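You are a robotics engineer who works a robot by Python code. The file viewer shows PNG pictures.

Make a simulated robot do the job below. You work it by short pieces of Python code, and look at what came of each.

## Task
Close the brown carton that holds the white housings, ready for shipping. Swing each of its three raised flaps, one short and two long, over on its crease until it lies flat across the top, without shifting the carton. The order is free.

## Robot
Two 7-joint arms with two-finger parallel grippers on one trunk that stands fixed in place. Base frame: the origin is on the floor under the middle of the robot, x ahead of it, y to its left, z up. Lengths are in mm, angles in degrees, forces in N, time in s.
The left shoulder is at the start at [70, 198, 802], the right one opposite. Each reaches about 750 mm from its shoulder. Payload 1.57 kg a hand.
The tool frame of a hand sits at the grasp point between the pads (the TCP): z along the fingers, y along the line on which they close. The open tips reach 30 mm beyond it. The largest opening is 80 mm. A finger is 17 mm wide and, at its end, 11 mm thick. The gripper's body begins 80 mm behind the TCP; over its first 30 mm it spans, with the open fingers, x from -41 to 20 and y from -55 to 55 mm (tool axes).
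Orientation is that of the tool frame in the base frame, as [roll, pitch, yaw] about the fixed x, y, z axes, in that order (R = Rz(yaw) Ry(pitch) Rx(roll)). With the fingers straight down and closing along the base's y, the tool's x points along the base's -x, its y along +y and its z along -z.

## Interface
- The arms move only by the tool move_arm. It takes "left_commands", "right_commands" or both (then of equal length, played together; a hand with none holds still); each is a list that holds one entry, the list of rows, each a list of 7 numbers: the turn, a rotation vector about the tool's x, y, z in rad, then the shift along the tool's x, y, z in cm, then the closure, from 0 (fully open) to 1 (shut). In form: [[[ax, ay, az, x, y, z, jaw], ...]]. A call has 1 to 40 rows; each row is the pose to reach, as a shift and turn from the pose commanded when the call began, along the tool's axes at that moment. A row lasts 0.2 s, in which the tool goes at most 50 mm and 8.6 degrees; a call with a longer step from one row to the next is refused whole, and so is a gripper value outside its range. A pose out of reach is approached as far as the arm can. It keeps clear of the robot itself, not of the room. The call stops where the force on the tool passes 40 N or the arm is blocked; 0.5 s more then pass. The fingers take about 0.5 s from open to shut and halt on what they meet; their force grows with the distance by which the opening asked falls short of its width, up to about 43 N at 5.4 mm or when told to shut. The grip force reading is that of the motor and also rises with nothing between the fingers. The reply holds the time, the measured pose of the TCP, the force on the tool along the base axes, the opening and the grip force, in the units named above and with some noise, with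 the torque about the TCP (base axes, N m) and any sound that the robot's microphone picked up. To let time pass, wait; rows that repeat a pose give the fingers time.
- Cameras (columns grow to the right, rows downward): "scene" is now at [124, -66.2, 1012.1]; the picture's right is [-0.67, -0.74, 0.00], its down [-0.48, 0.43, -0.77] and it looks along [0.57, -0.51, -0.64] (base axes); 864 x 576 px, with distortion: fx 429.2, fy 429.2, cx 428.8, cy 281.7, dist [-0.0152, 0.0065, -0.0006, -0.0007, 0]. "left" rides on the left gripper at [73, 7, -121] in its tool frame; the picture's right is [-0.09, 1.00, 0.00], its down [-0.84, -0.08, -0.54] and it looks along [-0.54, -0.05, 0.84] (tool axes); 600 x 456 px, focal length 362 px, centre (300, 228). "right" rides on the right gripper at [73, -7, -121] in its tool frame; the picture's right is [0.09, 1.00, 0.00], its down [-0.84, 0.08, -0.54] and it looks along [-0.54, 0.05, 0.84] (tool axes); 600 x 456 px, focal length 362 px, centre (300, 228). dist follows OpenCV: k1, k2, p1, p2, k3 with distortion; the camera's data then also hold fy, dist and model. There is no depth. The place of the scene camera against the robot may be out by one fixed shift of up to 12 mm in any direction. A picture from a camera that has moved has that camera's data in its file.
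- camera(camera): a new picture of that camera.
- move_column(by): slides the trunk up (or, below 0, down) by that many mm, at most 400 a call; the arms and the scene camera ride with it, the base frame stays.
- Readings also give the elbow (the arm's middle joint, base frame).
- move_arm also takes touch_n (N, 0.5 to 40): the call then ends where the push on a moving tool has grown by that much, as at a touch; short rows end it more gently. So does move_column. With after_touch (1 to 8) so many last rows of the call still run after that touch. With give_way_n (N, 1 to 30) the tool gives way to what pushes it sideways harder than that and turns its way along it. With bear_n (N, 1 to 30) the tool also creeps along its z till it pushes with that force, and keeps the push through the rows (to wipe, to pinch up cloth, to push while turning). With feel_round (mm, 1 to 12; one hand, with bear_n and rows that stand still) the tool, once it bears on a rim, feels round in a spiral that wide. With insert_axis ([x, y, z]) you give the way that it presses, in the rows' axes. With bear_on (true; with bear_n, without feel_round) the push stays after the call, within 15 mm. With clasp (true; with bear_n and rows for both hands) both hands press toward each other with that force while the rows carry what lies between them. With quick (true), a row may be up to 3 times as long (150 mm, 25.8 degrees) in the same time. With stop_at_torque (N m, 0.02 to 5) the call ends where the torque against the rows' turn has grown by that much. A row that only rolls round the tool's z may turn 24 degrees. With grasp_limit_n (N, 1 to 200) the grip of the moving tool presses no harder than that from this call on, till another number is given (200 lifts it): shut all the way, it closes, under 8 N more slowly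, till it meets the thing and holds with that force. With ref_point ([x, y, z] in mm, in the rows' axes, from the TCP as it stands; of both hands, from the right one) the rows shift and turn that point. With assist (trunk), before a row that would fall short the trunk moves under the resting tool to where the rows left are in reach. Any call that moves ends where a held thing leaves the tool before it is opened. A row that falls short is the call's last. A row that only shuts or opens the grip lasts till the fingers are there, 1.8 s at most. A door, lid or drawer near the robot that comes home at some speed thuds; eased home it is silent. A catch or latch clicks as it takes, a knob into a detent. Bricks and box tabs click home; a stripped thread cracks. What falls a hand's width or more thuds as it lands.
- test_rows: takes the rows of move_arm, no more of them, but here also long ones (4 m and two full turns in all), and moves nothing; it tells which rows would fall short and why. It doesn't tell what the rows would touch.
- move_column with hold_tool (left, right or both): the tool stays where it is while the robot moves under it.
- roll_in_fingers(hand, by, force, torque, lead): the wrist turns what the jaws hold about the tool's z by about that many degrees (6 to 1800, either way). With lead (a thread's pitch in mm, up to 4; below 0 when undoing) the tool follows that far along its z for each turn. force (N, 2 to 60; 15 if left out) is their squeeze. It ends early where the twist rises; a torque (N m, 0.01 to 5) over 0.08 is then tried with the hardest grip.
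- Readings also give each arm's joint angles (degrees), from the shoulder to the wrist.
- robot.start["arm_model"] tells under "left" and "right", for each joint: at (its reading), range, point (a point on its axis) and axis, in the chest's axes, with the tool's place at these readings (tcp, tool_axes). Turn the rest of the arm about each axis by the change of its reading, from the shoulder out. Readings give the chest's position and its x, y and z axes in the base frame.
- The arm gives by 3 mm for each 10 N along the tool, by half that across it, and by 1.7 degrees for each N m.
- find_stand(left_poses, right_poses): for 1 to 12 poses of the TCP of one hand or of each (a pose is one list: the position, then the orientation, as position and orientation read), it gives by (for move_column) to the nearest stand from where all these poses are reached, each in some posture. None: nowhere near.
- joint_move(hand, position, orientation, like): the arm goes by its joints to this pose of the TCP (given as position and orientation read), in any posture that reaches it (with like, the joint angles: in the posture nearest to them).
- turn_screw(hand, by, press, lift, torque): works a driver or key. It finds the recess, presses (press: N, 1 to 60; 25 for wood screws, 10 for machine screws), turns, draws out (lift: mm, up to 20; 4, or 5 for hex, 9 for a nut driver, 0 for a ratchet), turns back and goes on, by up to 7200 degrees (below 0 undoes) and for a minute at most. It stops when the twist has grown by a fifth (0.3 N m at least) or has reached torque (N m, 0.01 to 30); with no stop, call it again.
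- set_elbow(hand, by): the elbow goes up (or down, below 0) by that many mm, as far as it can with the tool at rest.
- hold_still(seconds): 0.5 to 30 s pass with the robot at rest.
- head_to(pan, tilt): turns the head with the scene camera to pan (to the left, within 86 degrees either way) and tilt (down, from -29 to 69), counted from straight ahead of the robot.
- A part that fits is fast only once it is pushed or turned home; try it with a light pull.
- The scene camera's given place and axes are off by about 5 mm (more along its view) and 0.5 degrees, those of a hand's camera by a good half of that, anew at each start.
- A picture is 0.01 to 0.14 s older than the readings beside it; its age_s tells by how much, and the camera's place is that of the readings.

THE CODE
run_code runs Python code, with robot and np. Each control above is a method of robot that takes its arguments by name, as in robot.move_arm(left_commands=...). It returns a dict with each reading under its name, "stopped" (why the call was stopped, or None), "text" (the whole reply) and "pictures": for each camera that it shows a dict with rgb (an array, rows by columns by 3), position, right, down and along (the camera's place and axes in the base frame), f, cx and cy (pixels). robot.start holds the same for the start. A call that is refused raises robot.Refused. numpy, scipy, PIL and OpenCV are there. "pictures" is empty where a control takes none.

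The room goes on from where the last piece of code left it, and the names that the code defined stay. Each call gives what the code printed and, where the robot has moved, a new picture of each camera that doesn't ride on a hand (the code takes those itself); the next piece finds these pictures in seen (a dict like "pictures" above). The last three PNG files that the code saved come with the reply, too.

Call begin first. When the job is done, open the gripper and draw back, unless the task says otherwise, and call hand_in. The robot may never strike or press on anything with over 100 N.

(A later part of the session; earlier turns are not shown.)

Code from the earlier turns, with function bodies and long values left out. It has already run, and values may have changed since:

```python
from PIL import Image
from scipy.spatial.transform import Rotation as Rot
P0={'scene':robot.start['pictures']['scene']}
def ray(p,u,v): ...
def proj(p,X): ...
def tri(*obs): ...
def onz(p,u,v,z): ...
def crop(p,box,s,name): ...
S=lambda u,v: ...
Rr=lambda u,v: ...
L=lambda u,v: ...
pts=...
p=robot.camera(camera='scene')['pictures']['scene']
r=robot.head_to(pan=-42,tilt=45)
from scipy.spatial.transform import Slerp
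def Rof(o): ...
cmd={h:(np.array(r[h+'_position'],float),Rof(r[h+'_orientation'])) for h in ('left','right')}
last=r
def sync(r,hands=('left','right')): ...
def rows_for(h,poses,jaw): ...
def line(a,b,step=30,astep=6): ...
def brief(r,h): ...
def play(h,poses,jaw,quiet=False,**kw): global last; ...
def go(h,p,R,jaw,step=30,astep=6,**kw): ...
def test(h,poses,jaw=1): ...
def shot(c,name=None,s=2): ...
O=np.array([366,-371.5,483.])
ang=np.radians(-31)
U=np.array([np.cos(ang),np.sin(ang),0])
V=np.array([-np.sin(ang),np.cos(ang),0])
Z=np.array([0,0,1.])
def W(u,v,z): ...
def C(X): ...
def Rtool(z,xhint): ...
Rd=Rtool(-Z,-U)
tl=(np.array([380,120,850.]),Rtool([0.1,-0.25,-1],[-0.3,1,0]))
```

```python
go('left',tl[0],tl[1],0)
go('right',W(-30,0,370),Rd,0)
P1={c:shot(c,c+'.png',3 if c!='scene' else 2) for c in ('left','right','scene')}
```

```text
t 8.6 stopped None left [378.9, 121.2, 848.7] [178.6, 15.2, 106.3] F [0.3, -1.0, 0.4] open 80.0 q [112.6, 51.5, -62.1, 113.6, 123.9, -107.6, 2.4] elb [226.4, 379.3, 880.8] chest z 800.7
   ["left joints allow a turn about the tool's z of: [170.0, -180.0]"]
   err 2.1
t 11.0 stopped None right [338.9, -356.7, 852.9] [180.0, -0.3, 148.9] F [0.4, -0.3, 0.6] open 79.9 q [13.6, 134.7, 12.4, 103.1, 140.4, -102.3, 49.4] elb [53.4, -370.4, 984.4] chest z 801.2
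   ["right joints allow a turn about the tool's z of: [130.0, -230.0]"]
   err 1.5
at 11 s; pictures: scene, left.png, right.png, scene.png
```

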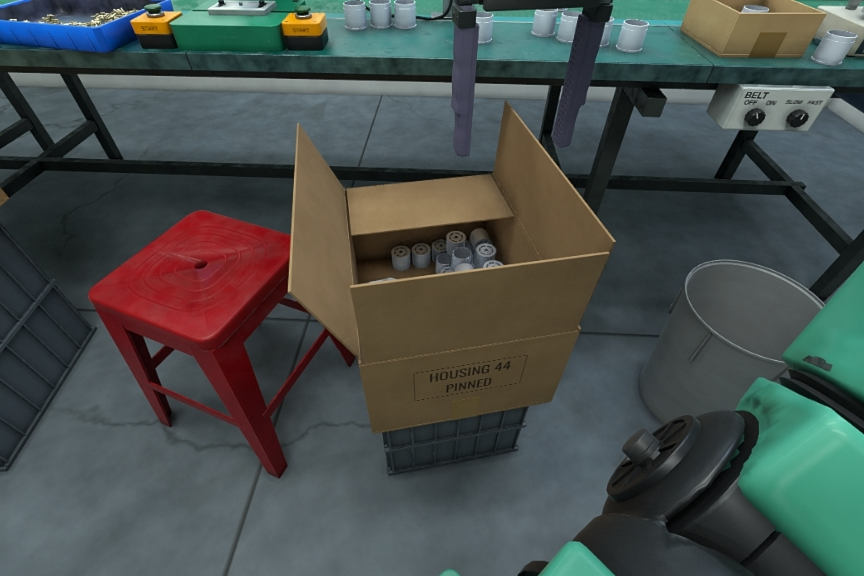

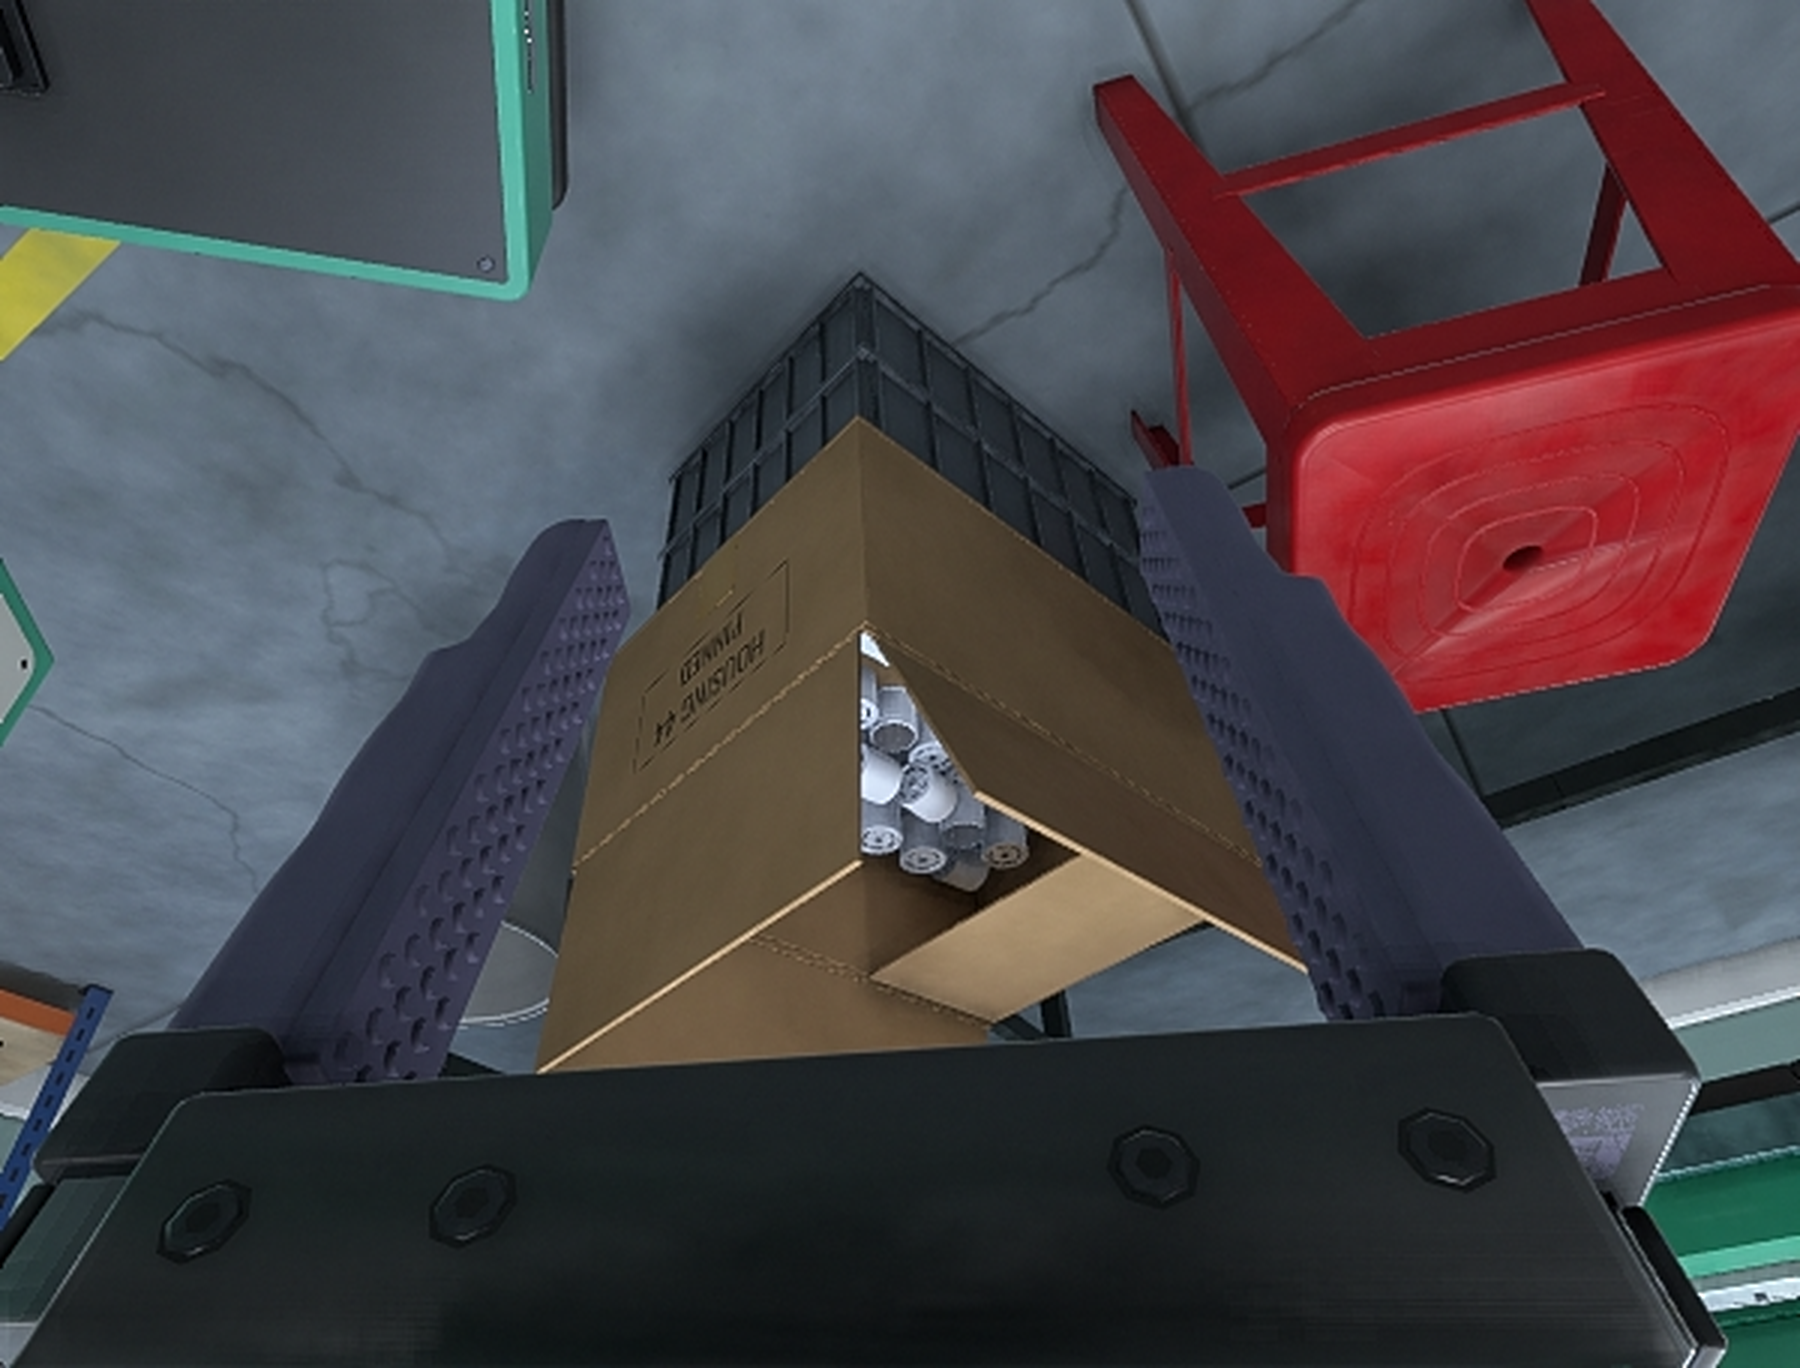

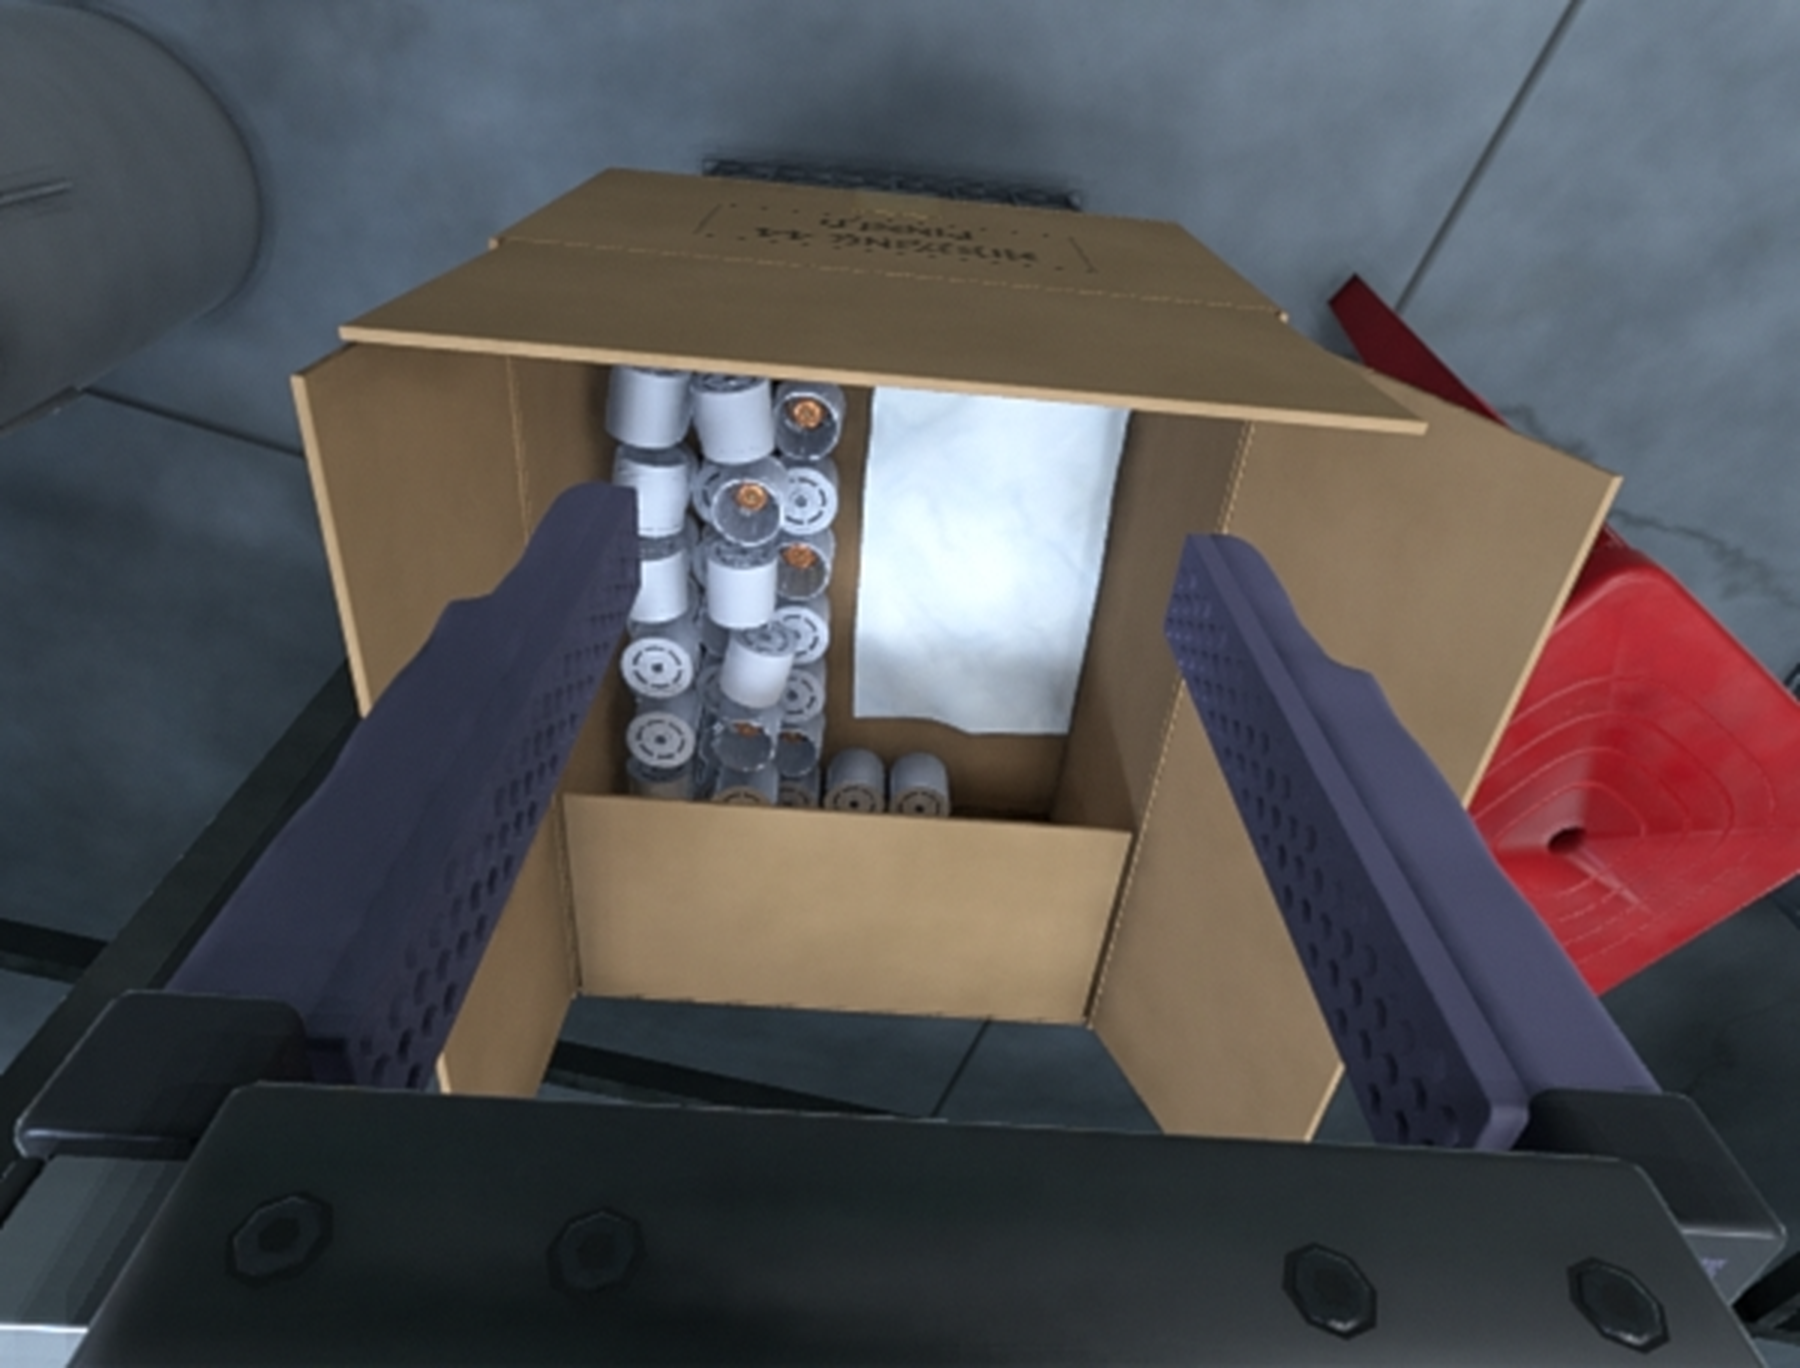

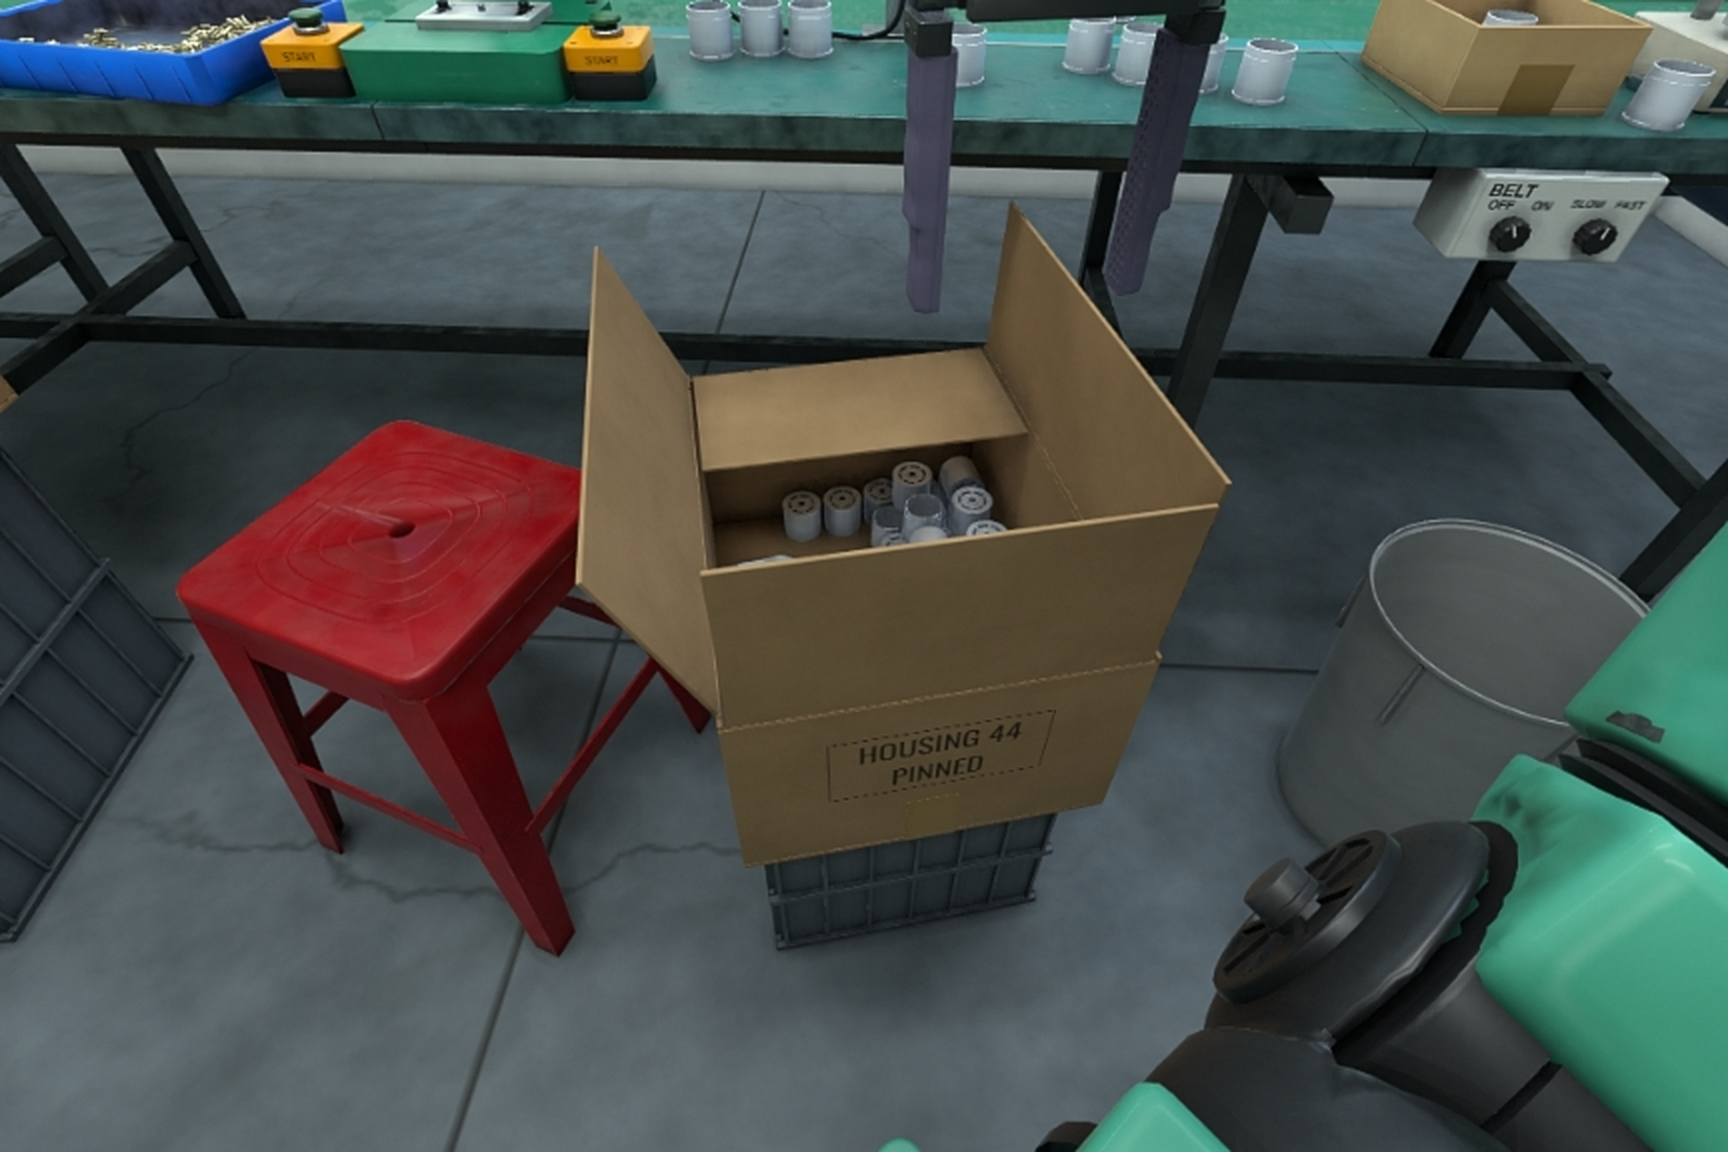

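```python
S1=lambda u,v:(P1['scene'],u/2-.25,v/2-.25)
R1=lambda u,v:(P1['right'],u/3-.33,v/3-.33)
L1=lambda u,v:(P1['left'],u/3-.33,v/3-.33)
pts={
'short top R':tri(S1(1217,506),Rr(688,227),R1(340,331),L1(538,1072)),
'short top L':tri(S1(702,573),R1(1426,428),L1(860,861)),
'Rlong top near':tri(S1(1228,483),Rr(622,239),R1(297,376)),
'Rlong top far':tri(S1(1014,202),R1(445,1092)),
'crease near R':tri(S1(1160,654),Rr(732,157),R1(494,240),L1(573,868)),
'crease near L':tri(S1(719,728),Rr(1290,575),R1(1285,316),L1(865,624)),
'bottom near R':tri(S1(1102,803),Rr(778,105),L(100,168),R1(610,168)),
'bottom near L':tri(S1(745,866),L(864,514),Rr(1195,432),R1(1176,223),L1(858,417)),
'far free L':tri(S1(702,471),Rr(940,910),R1(1132,832)),
'far free R':tri(S1(1027,433),R1(563,794),L1(872,976)),
'crease far L':tri(S1(692,377),Rr(803,1052),R1(1090,1026)),
'crease far R':tri(S1(985,348),R1(578,994),L1(990,1024)),
'Llong top near':tri(S1(579,584),Rr(1497,848),L(820,1060),R1(1619,478),L1(978,795)),
}
for k,v in pts.items():print(k,v,C(v[0]))
```

```text
short top R (array([ 276.9, -510.1,  644.7]), [4.7, 3.6, 2.5, 1.7]) [  -5.  -164.7  161.7]
short top L (array([ 441.8, -229. ,  649.2]), [3.7, 4.2, 1.7]) [ -8.4 161.2 166.2]
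Rlong top near (array([ 282.4, -530. ,  646.7]), [3.4, 3.2, 1.9]) [  10.  -178.9  163.7]
Rlong top far (array([ 498.7, -582. ,  745.1]), [18.6, 18.6]) [ 222.2 -112.1  262.1]
crease near R (array([ 277.4, -517.4,  485. ]), [2.7, 4.0, 2.3, 3.3]) [  -0.8 -170.7    2. ]
crease near L (array([ 450.7, -225.5,  485.6]), [3.8, 2.5, 4.4, 4.0]) [ -2.6 168.8   2.6]
bottom near R (array([ 276.8, -519.5,  262.9]), [5.8, 3.6, 5.0, 2.1]) [-2.000e-01 -1.728e+02 -2.201e+02]
bottom near L (array([ 449.9, -226.8,  270.7]), [5.9, 4.7, 3.2, 2.8, 2.5]) [  -2.6  167.2 -212.3]
far free L (array([ 704.3, -382.9,  484.9]), [5.0, 3.8, 1.6]) [295.9 164.5   1.9]
far free R (array([ 535. , -667. ,  482.1]), [3.6, 4.2, 1.8]) [ 297.1 -166.3   -0.9]
crease far L (array([ 840.9, -463.4,  492.1]), [7.3, 4.0, 3.3]) [454.4 165.8   9.1]
crease far R (array([ 669.8, -750.9,  485.7]), [3.5, 7.1, 3.7]) [ 455.8 -168.7    2.7]
Llong top near (array([ 489.1, -175.6,  644.7]), [6.5, 5.6, 3.3, 2.8, 1.8]) [  4.6 231.3 161.7]
at 11 s; pictures: none, as the robot has not moved
```

```python
O=np.array([364.5,-371.5,485.])
def short_pose(th,rho=135):
    t=np.radians(th)
    # leading lower corner of the finger tip rides on the flap's outer face
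    cu=rho*np.sin(t)-3*np.cos(t); cz=rho*np.cos(t)+3*np.sin(t)
    return (W(cu-7,0,cz+30),Rd)
pa=W(-50,0,260);pb=W(-50,0,165)
path=line(cmd['right'],(pa,Rd))+line((pa,Rd),(pb,Rd))+[short_pose(t) for t in range(-10,101,10)]
test('right',path)
go('right',pa,Rd,1)
go('right',pb,Rd,1,step=15,touch_n=5)
r=robot.hold_still(seconds=1);brief(r,'right');F0=np.array(r['right_wrist_force'])
p=shot('right','right.png');p=shot('left','left.png')
```

```text
every row is in reach
t 12.3 stopped None right [319.8, -345.2, 745.0] [-179.8, 0.2, 148.9] F [-0.6, -0.5, 0.3] open 0.0 q [26.3, 129.2, -5.9, 127.6, 132.1, -86.8, 56.1] elb [24.8, -395.5, 952.5] chest z 800.9
   ["right joints allow a turn about the tool's z of: [120.0, -240.0]"]
   err 1.9
t 16.5 stopped None right [321.1, -346.3, 650.2] [-179.8, 0.2, 148.9] F [-0.3, -0.3, -0.1] open 0.0 q [23.0, 126.5, -19.9, 137.4, 118.5, -71.1, 59.9] elb [39.6, -404.7, 940.6] chest z 800.9
   ["right joints allow a turn about the tool's z of: [120.0, -240.0]"]
   err 0.8
t 17.5 stopped None right [321.0, -346.3, 650.4] [-179.8, 0.2, 148.9] F [-0.7, -0.7, -0.5] open 0.0 q [23.1, 126.5, -19.9, 137.4, 118.5, -71.1, 59.9] elb [39.6, -404.7, 940.6] chest z 800.9
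at 17 s; pictures: scene, right.png, left.png
```

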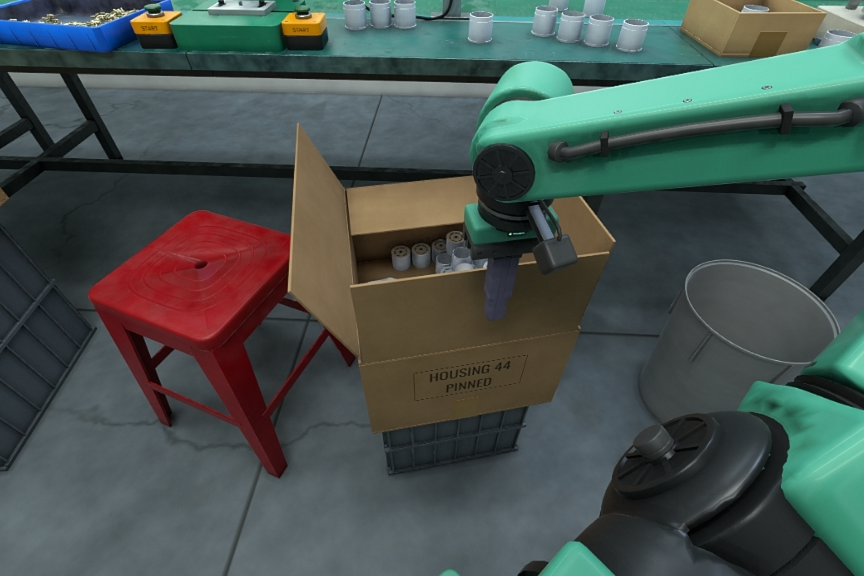

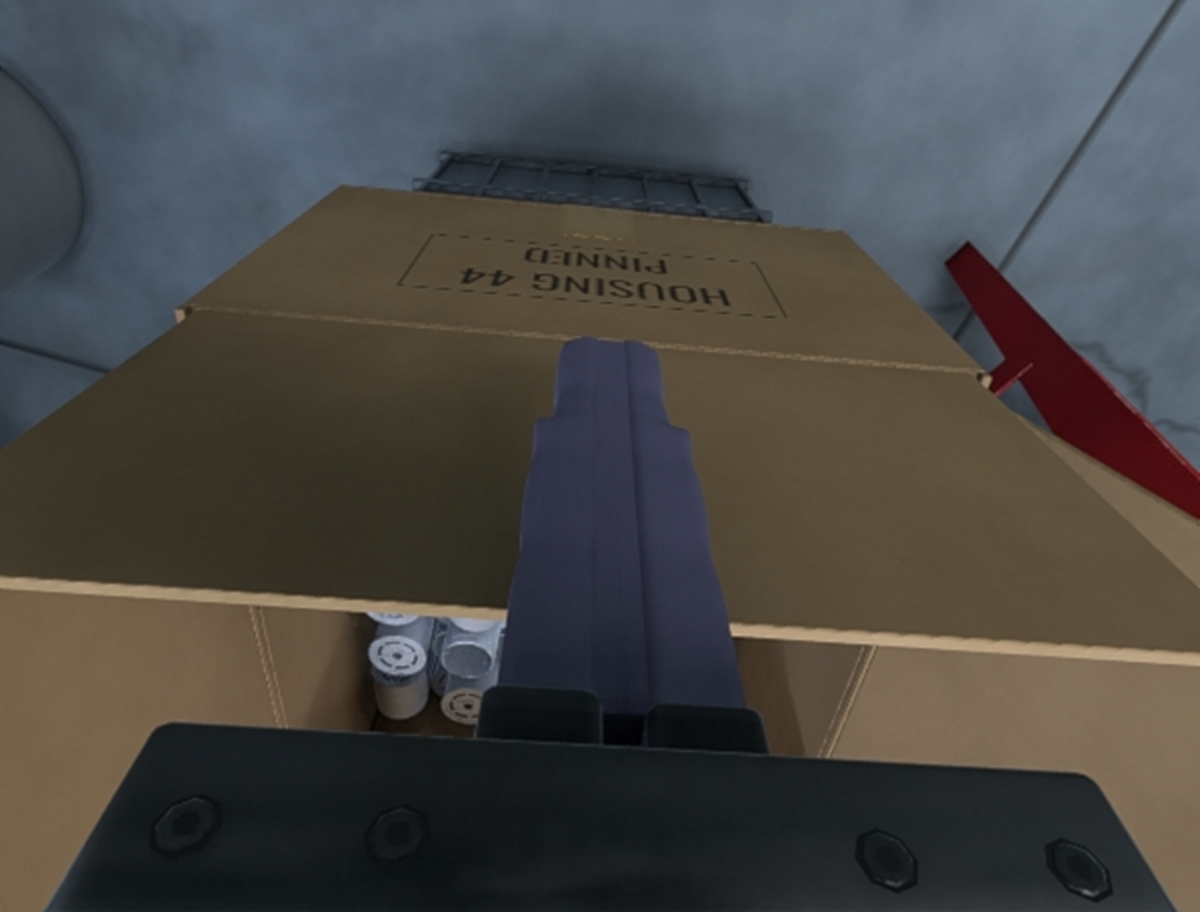

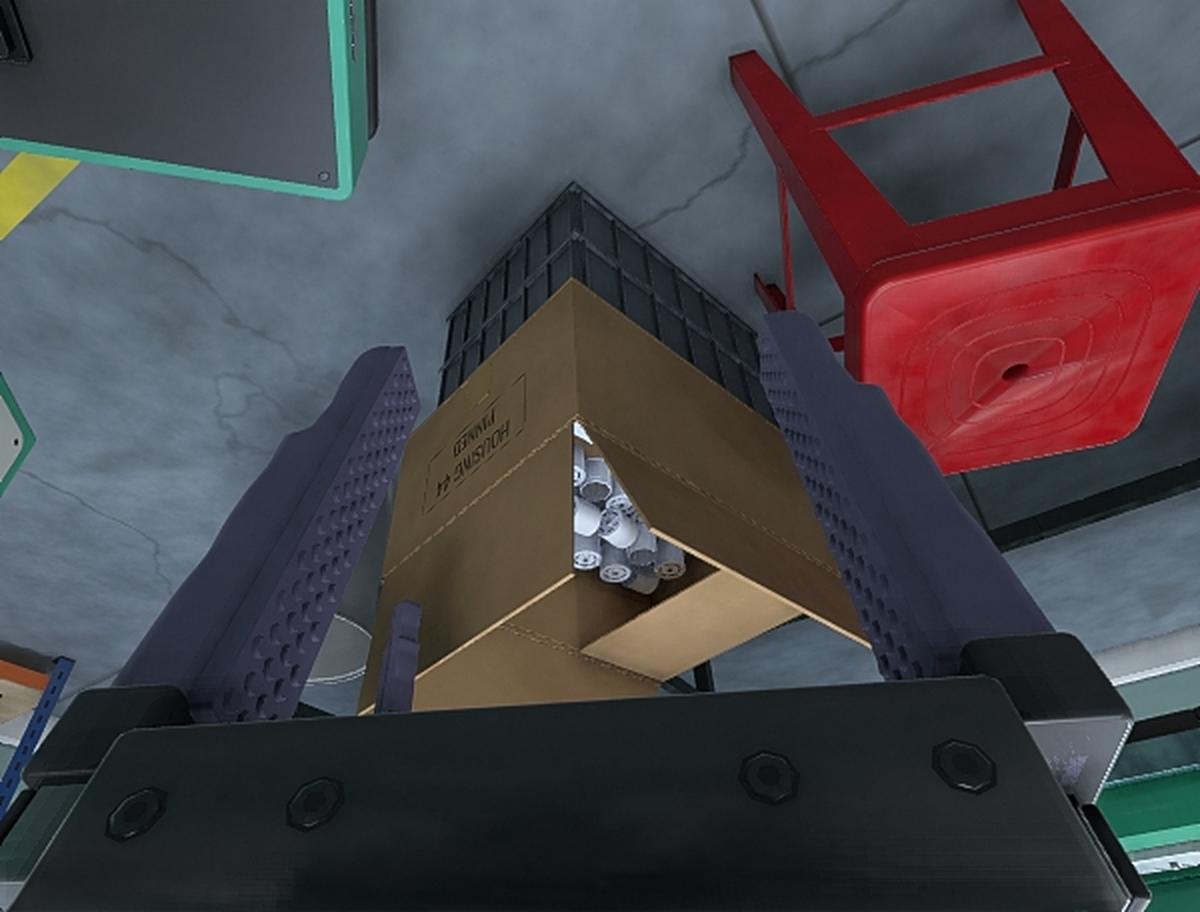

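```python
def arc(posef,a,b,d=2.5,touch=6,hold=2,**kw):
    n=int(np.ceil(abs(b-a)/d))
    ps=[posef(t,**kw) for t in np.linspace(a,b,n+1)[1:]]
    ps+= [ps[-1]]*hold
    r=play('right',ps,1,quiet=True,**({'touch_n':touch} if touch else {}))
    F=np.array(r['right_wrist_force'])-F0
    ex=[l for l in r['text'].split('\n') if not l.startswith(('t:','left','right_','right joints','trunk travel','chest ','head pan'))]
    print(b,'stop',r['stopped'],'tcp',C(r['right_position']),'F(u,v,z)',np.array([F@U,F@V,F[2]]).round(1),ex)
    return r
go('right',*short_pose(-8),1,step=6,touch_n=5)
for a in (-8,4,16,28):
    r=arc(short_pose,a,a+12)
    if r['stopped']:break
p=shot('right','right.png');p=shot('left','left.png')
```

```text
t 18.7 stopped None right [339.6, -356.5, 648.1] [-179.8, 0.1, 148.9] F [0.5, -0.5, 0.8] open 0.0 q [17.5, 123.4, -16.7, 132.2, 116.6, -72.1, 59.0] elb [57.5, -410.5, 934.5] chest z 802.9
   ["right joints allow a turn about the tool's z of: [120.0, -230.0]"]
   err 0.4
4 stop None tcp [ -1.4   0.4 165.9] F(u,v,z) [1.  1.6 0.8] []
16 stop None tcp [ 27.1  -1.4 161.6] F(u,v,z) [0.2 0.5 0.7] []
28 stop None tcp [ 53.4  -0.8 150.6] F(u,v,z) [-0.5  0.2  0.3] []
40 stop None tcp [ 76.   -0.5 135.1] F(u,v,z) [0.9 0.7 0.5] []
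at 26 s; pictures: scene, right.png, left.png
```

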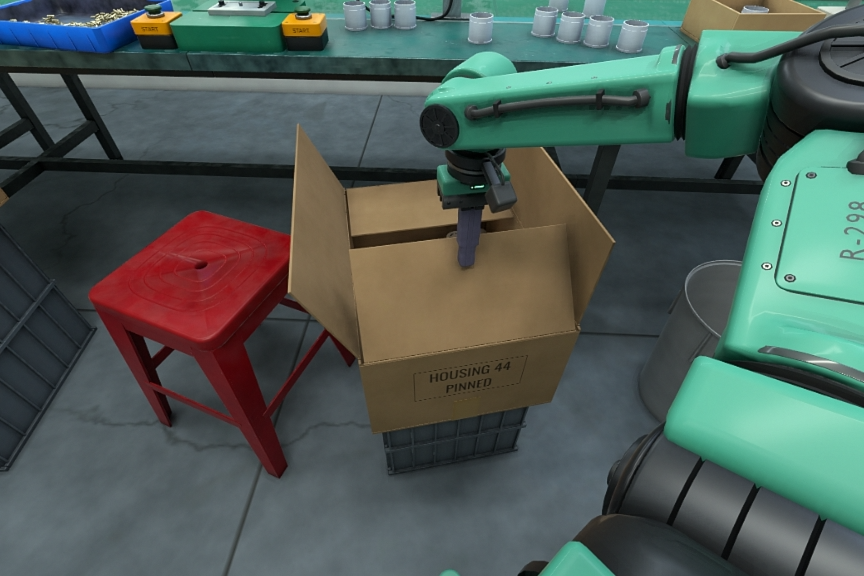

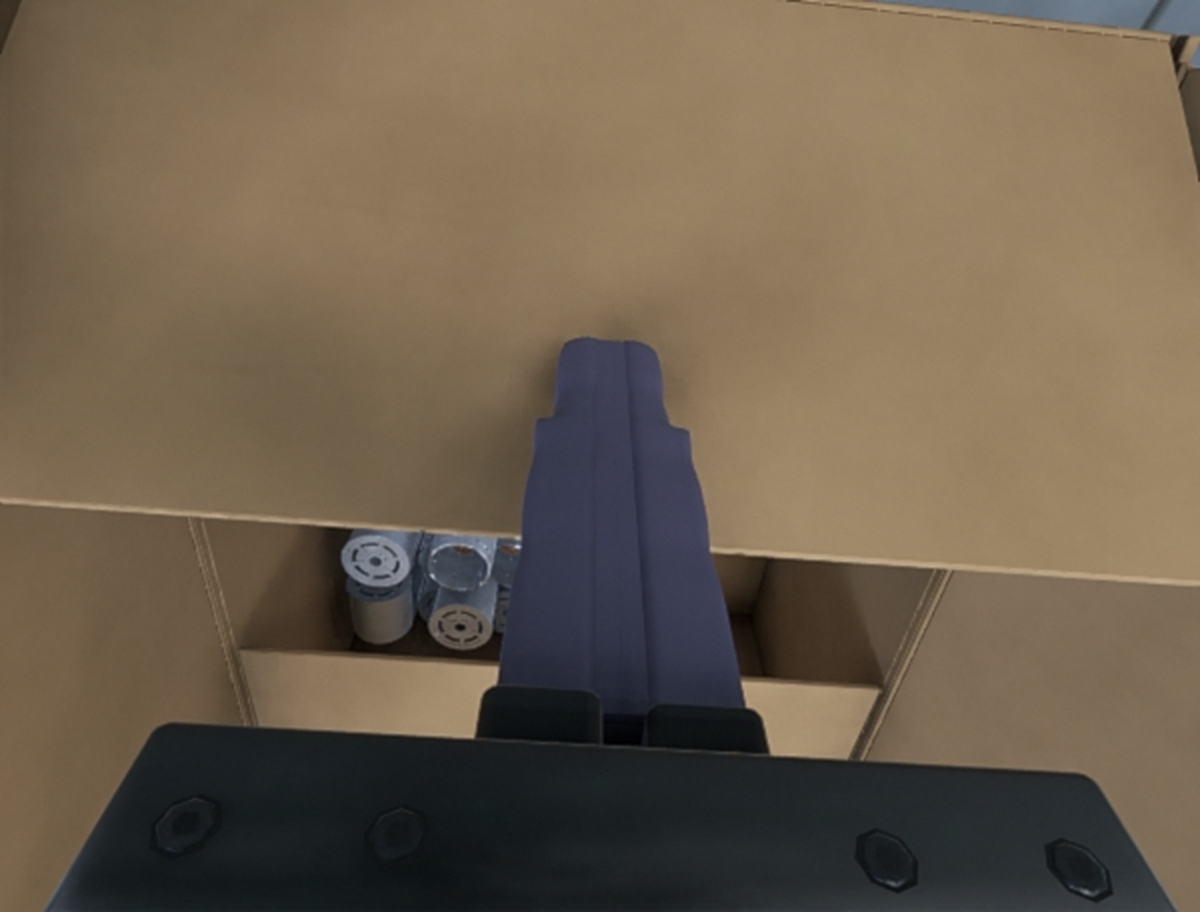

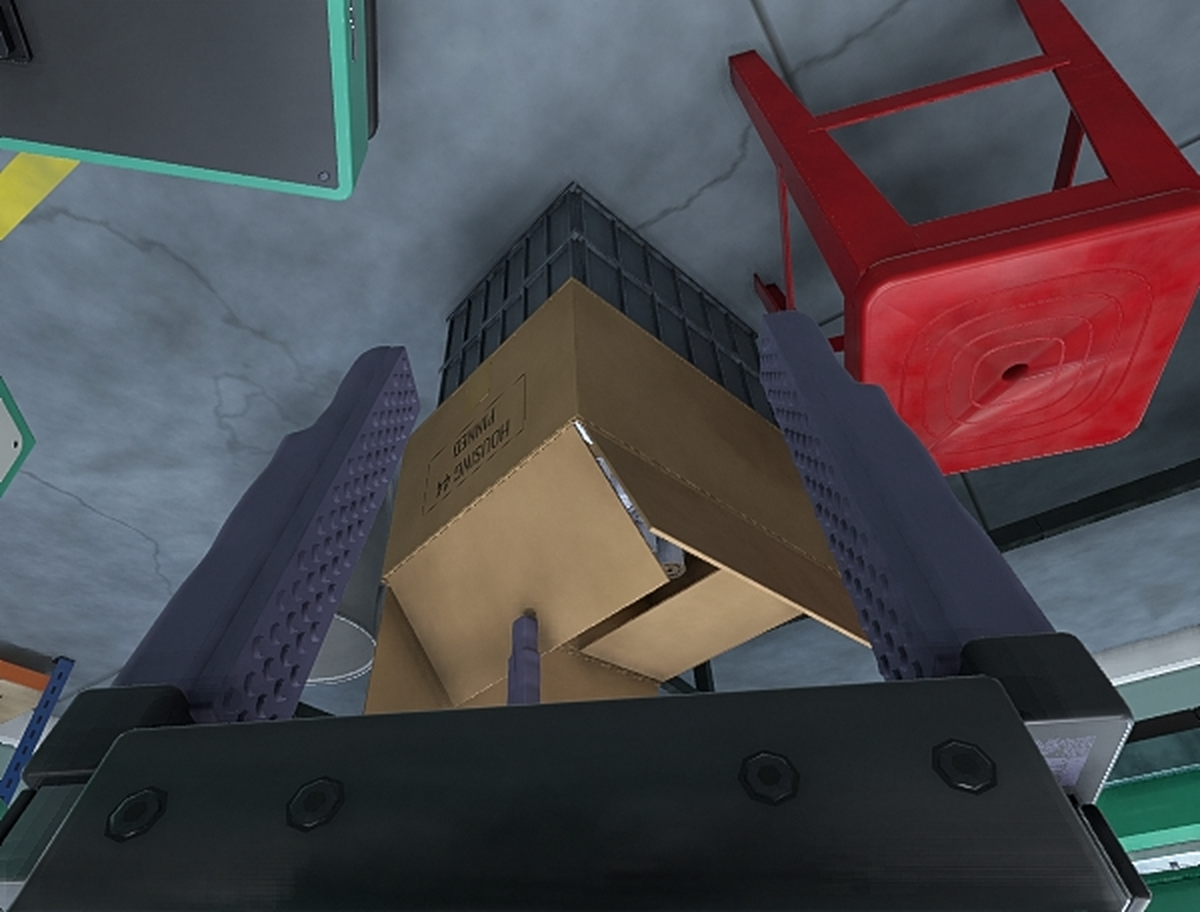

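```python
for a,b in ((40,60),(60,75),(75,84),(84,90)):
    r=arc(short_pose,a,b,touch=4)
    if r['stopped']:break
Pr=shot('right','right.png');Pl=shot('left','left.png');Ps=shot('scene','scene.png')
```

```text
60 stop None tcp [106.6  -1.4 100.4] F(u,v,z) [-0.4  1.5  0.1] []
75 stop None tcp [121.6  -0.8  67.7] F(u,v,z) [0.7 0.4 0.6] []
84 stop None tcp [125.9  -2.   48.1] F(u,v,z) [ 0.7  0.6 -0.1] []
90 stop None tcp [127.1  -0.9  34.6] F(u,v,z) [2.5 1.7 2.5] ['heard: thud']
at 33 s; pictures: scene, right.png, left.png, scene.png
```

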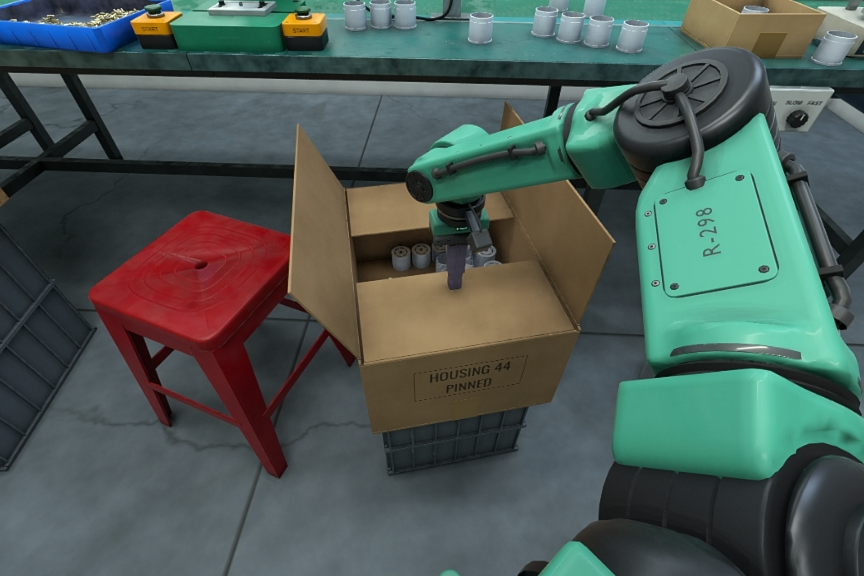

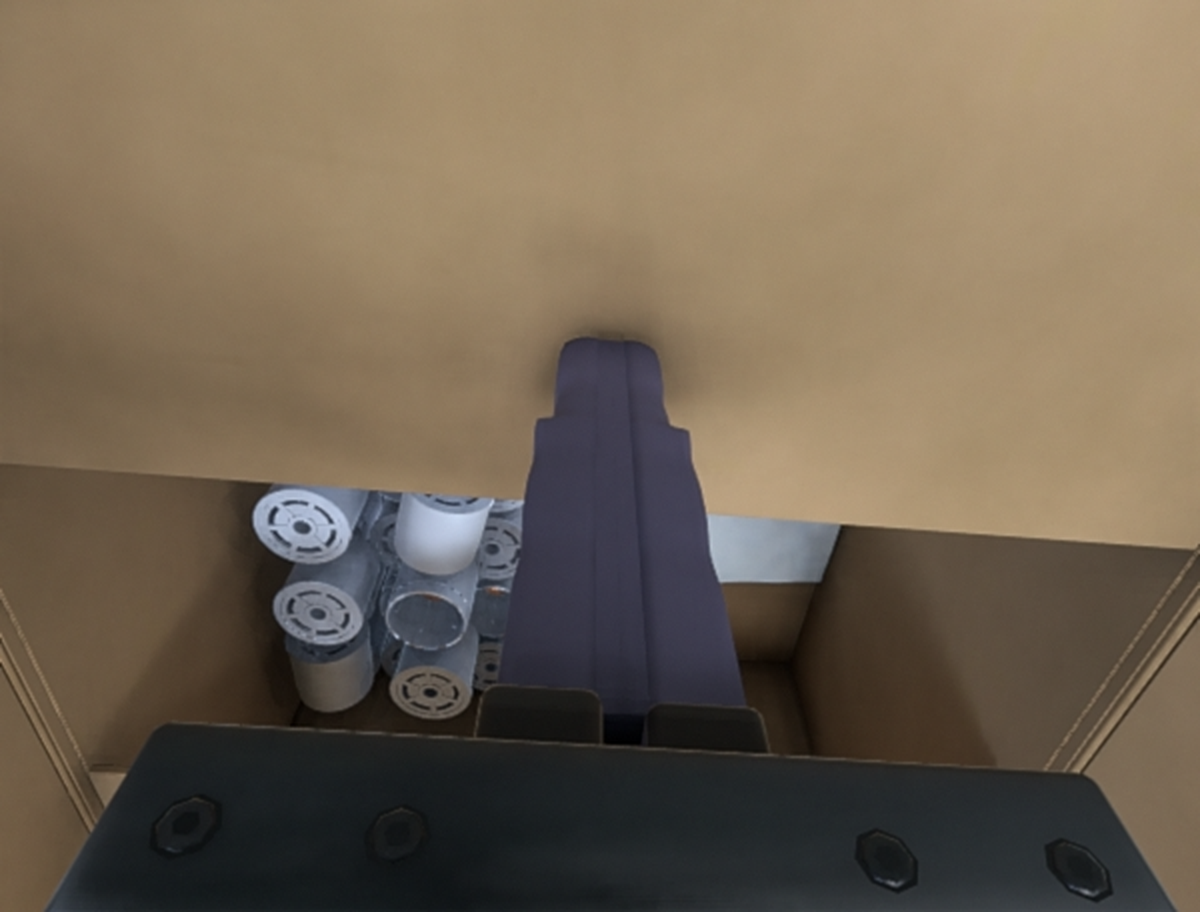

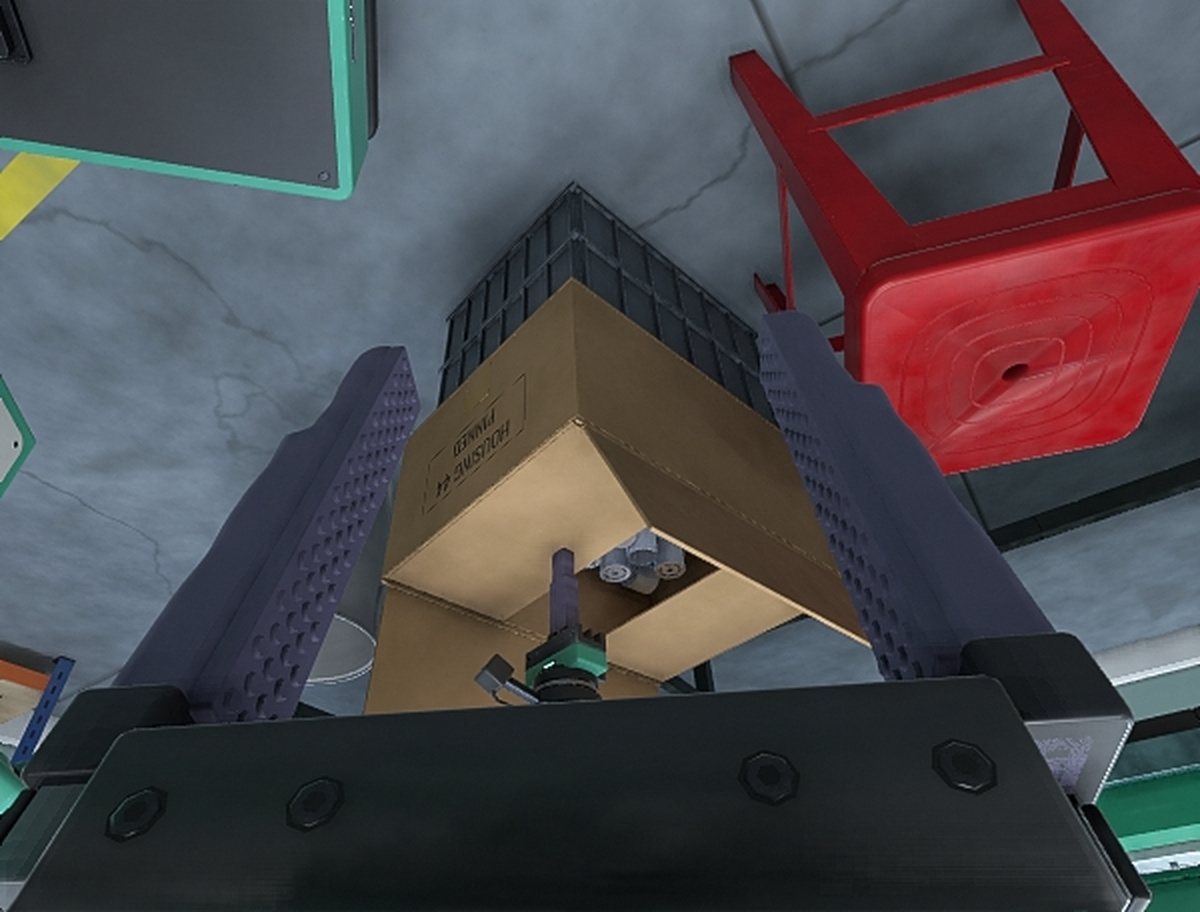

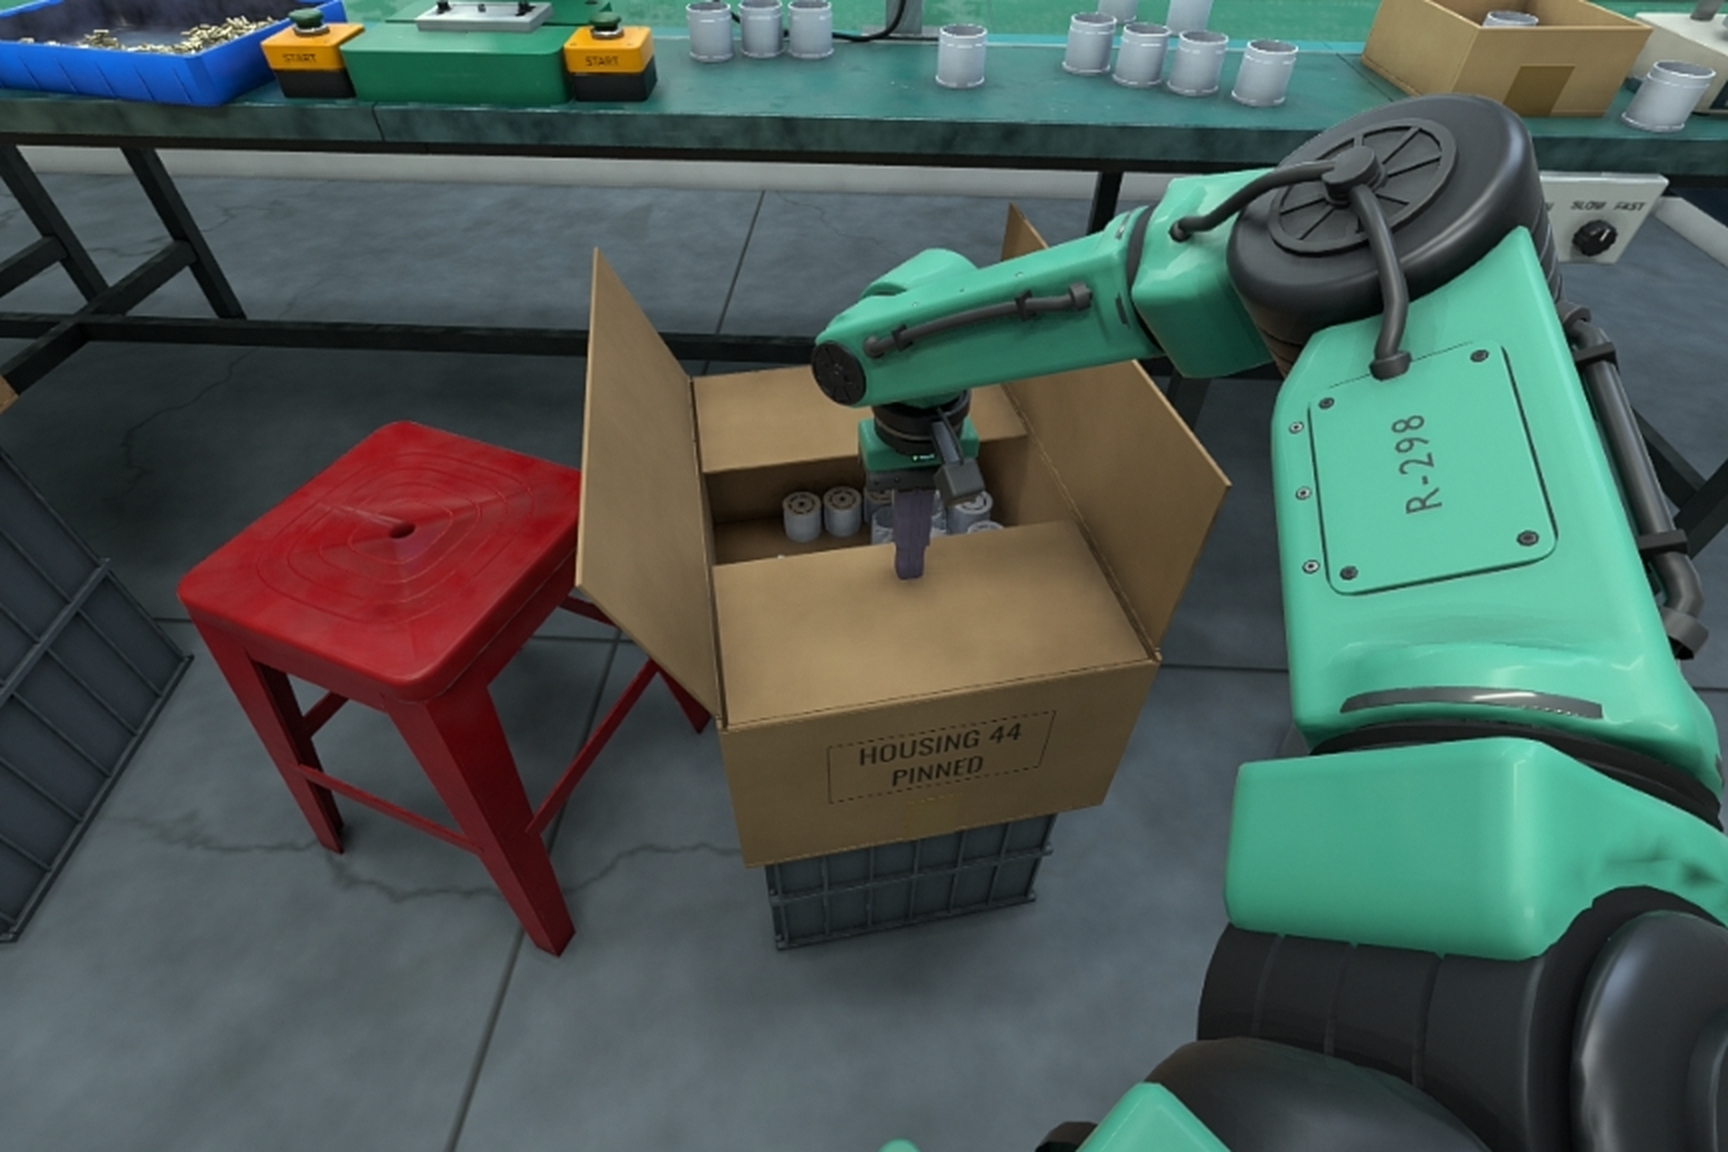

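```python
go('right',W(127,0,90),Rd,1,step=10)
go('right',W(110,0,250),Rd,1,step=30)
r=robot.hold_still(seconds=2);brief(r,'right')
Pr=shot('right','right.png');Pl=shot('left','left.png');Ps=shot('scene','scene.png')
```

```text
t 34.2 stopped None right [473.0, -437.2, 575.4] [-179.8, 0.2, 148.9] F [0.2, -0.4, -1.5] open 0.0 q [-45.6, 123.3, 23.6, 85.7, 116.5, -66.8, 41.0] elb [188.6, -401.0, 885.5] chest z 802.9
   ["right joints allow a turn about the tool's z of: [140.0, -210.0]"]
   err 0.6
t 35.9 stopped None right [456.8, -429.1, 736.2] [-179.9, 0.2, 148.9] F [0.1, 0.2, 0.0] open 0.0 q [-25.2, 126.6, 25.2, 82.9, 122.7, -89.3, 39.9] elb [159.3, -391.0, 932.1] chest z 802.4
   ["right joints allow a turn about the tool's z of: [140.0, -210.0]"]
   err 2.5
t 37.9 stopped None right [456.8, -428.6, 735.7] [-179.8, 0.2, 148.9] F [0.3, 0.3, -0.1] open 0.0 q [-25.3, 126.6, 25.2, 83.0, 122.8, -89.2, 40.0] elb [159.3, -391.0, 932.1] chest z 802.5
at 38 s; pictures: scene, right.png, left.png, scene.png
```

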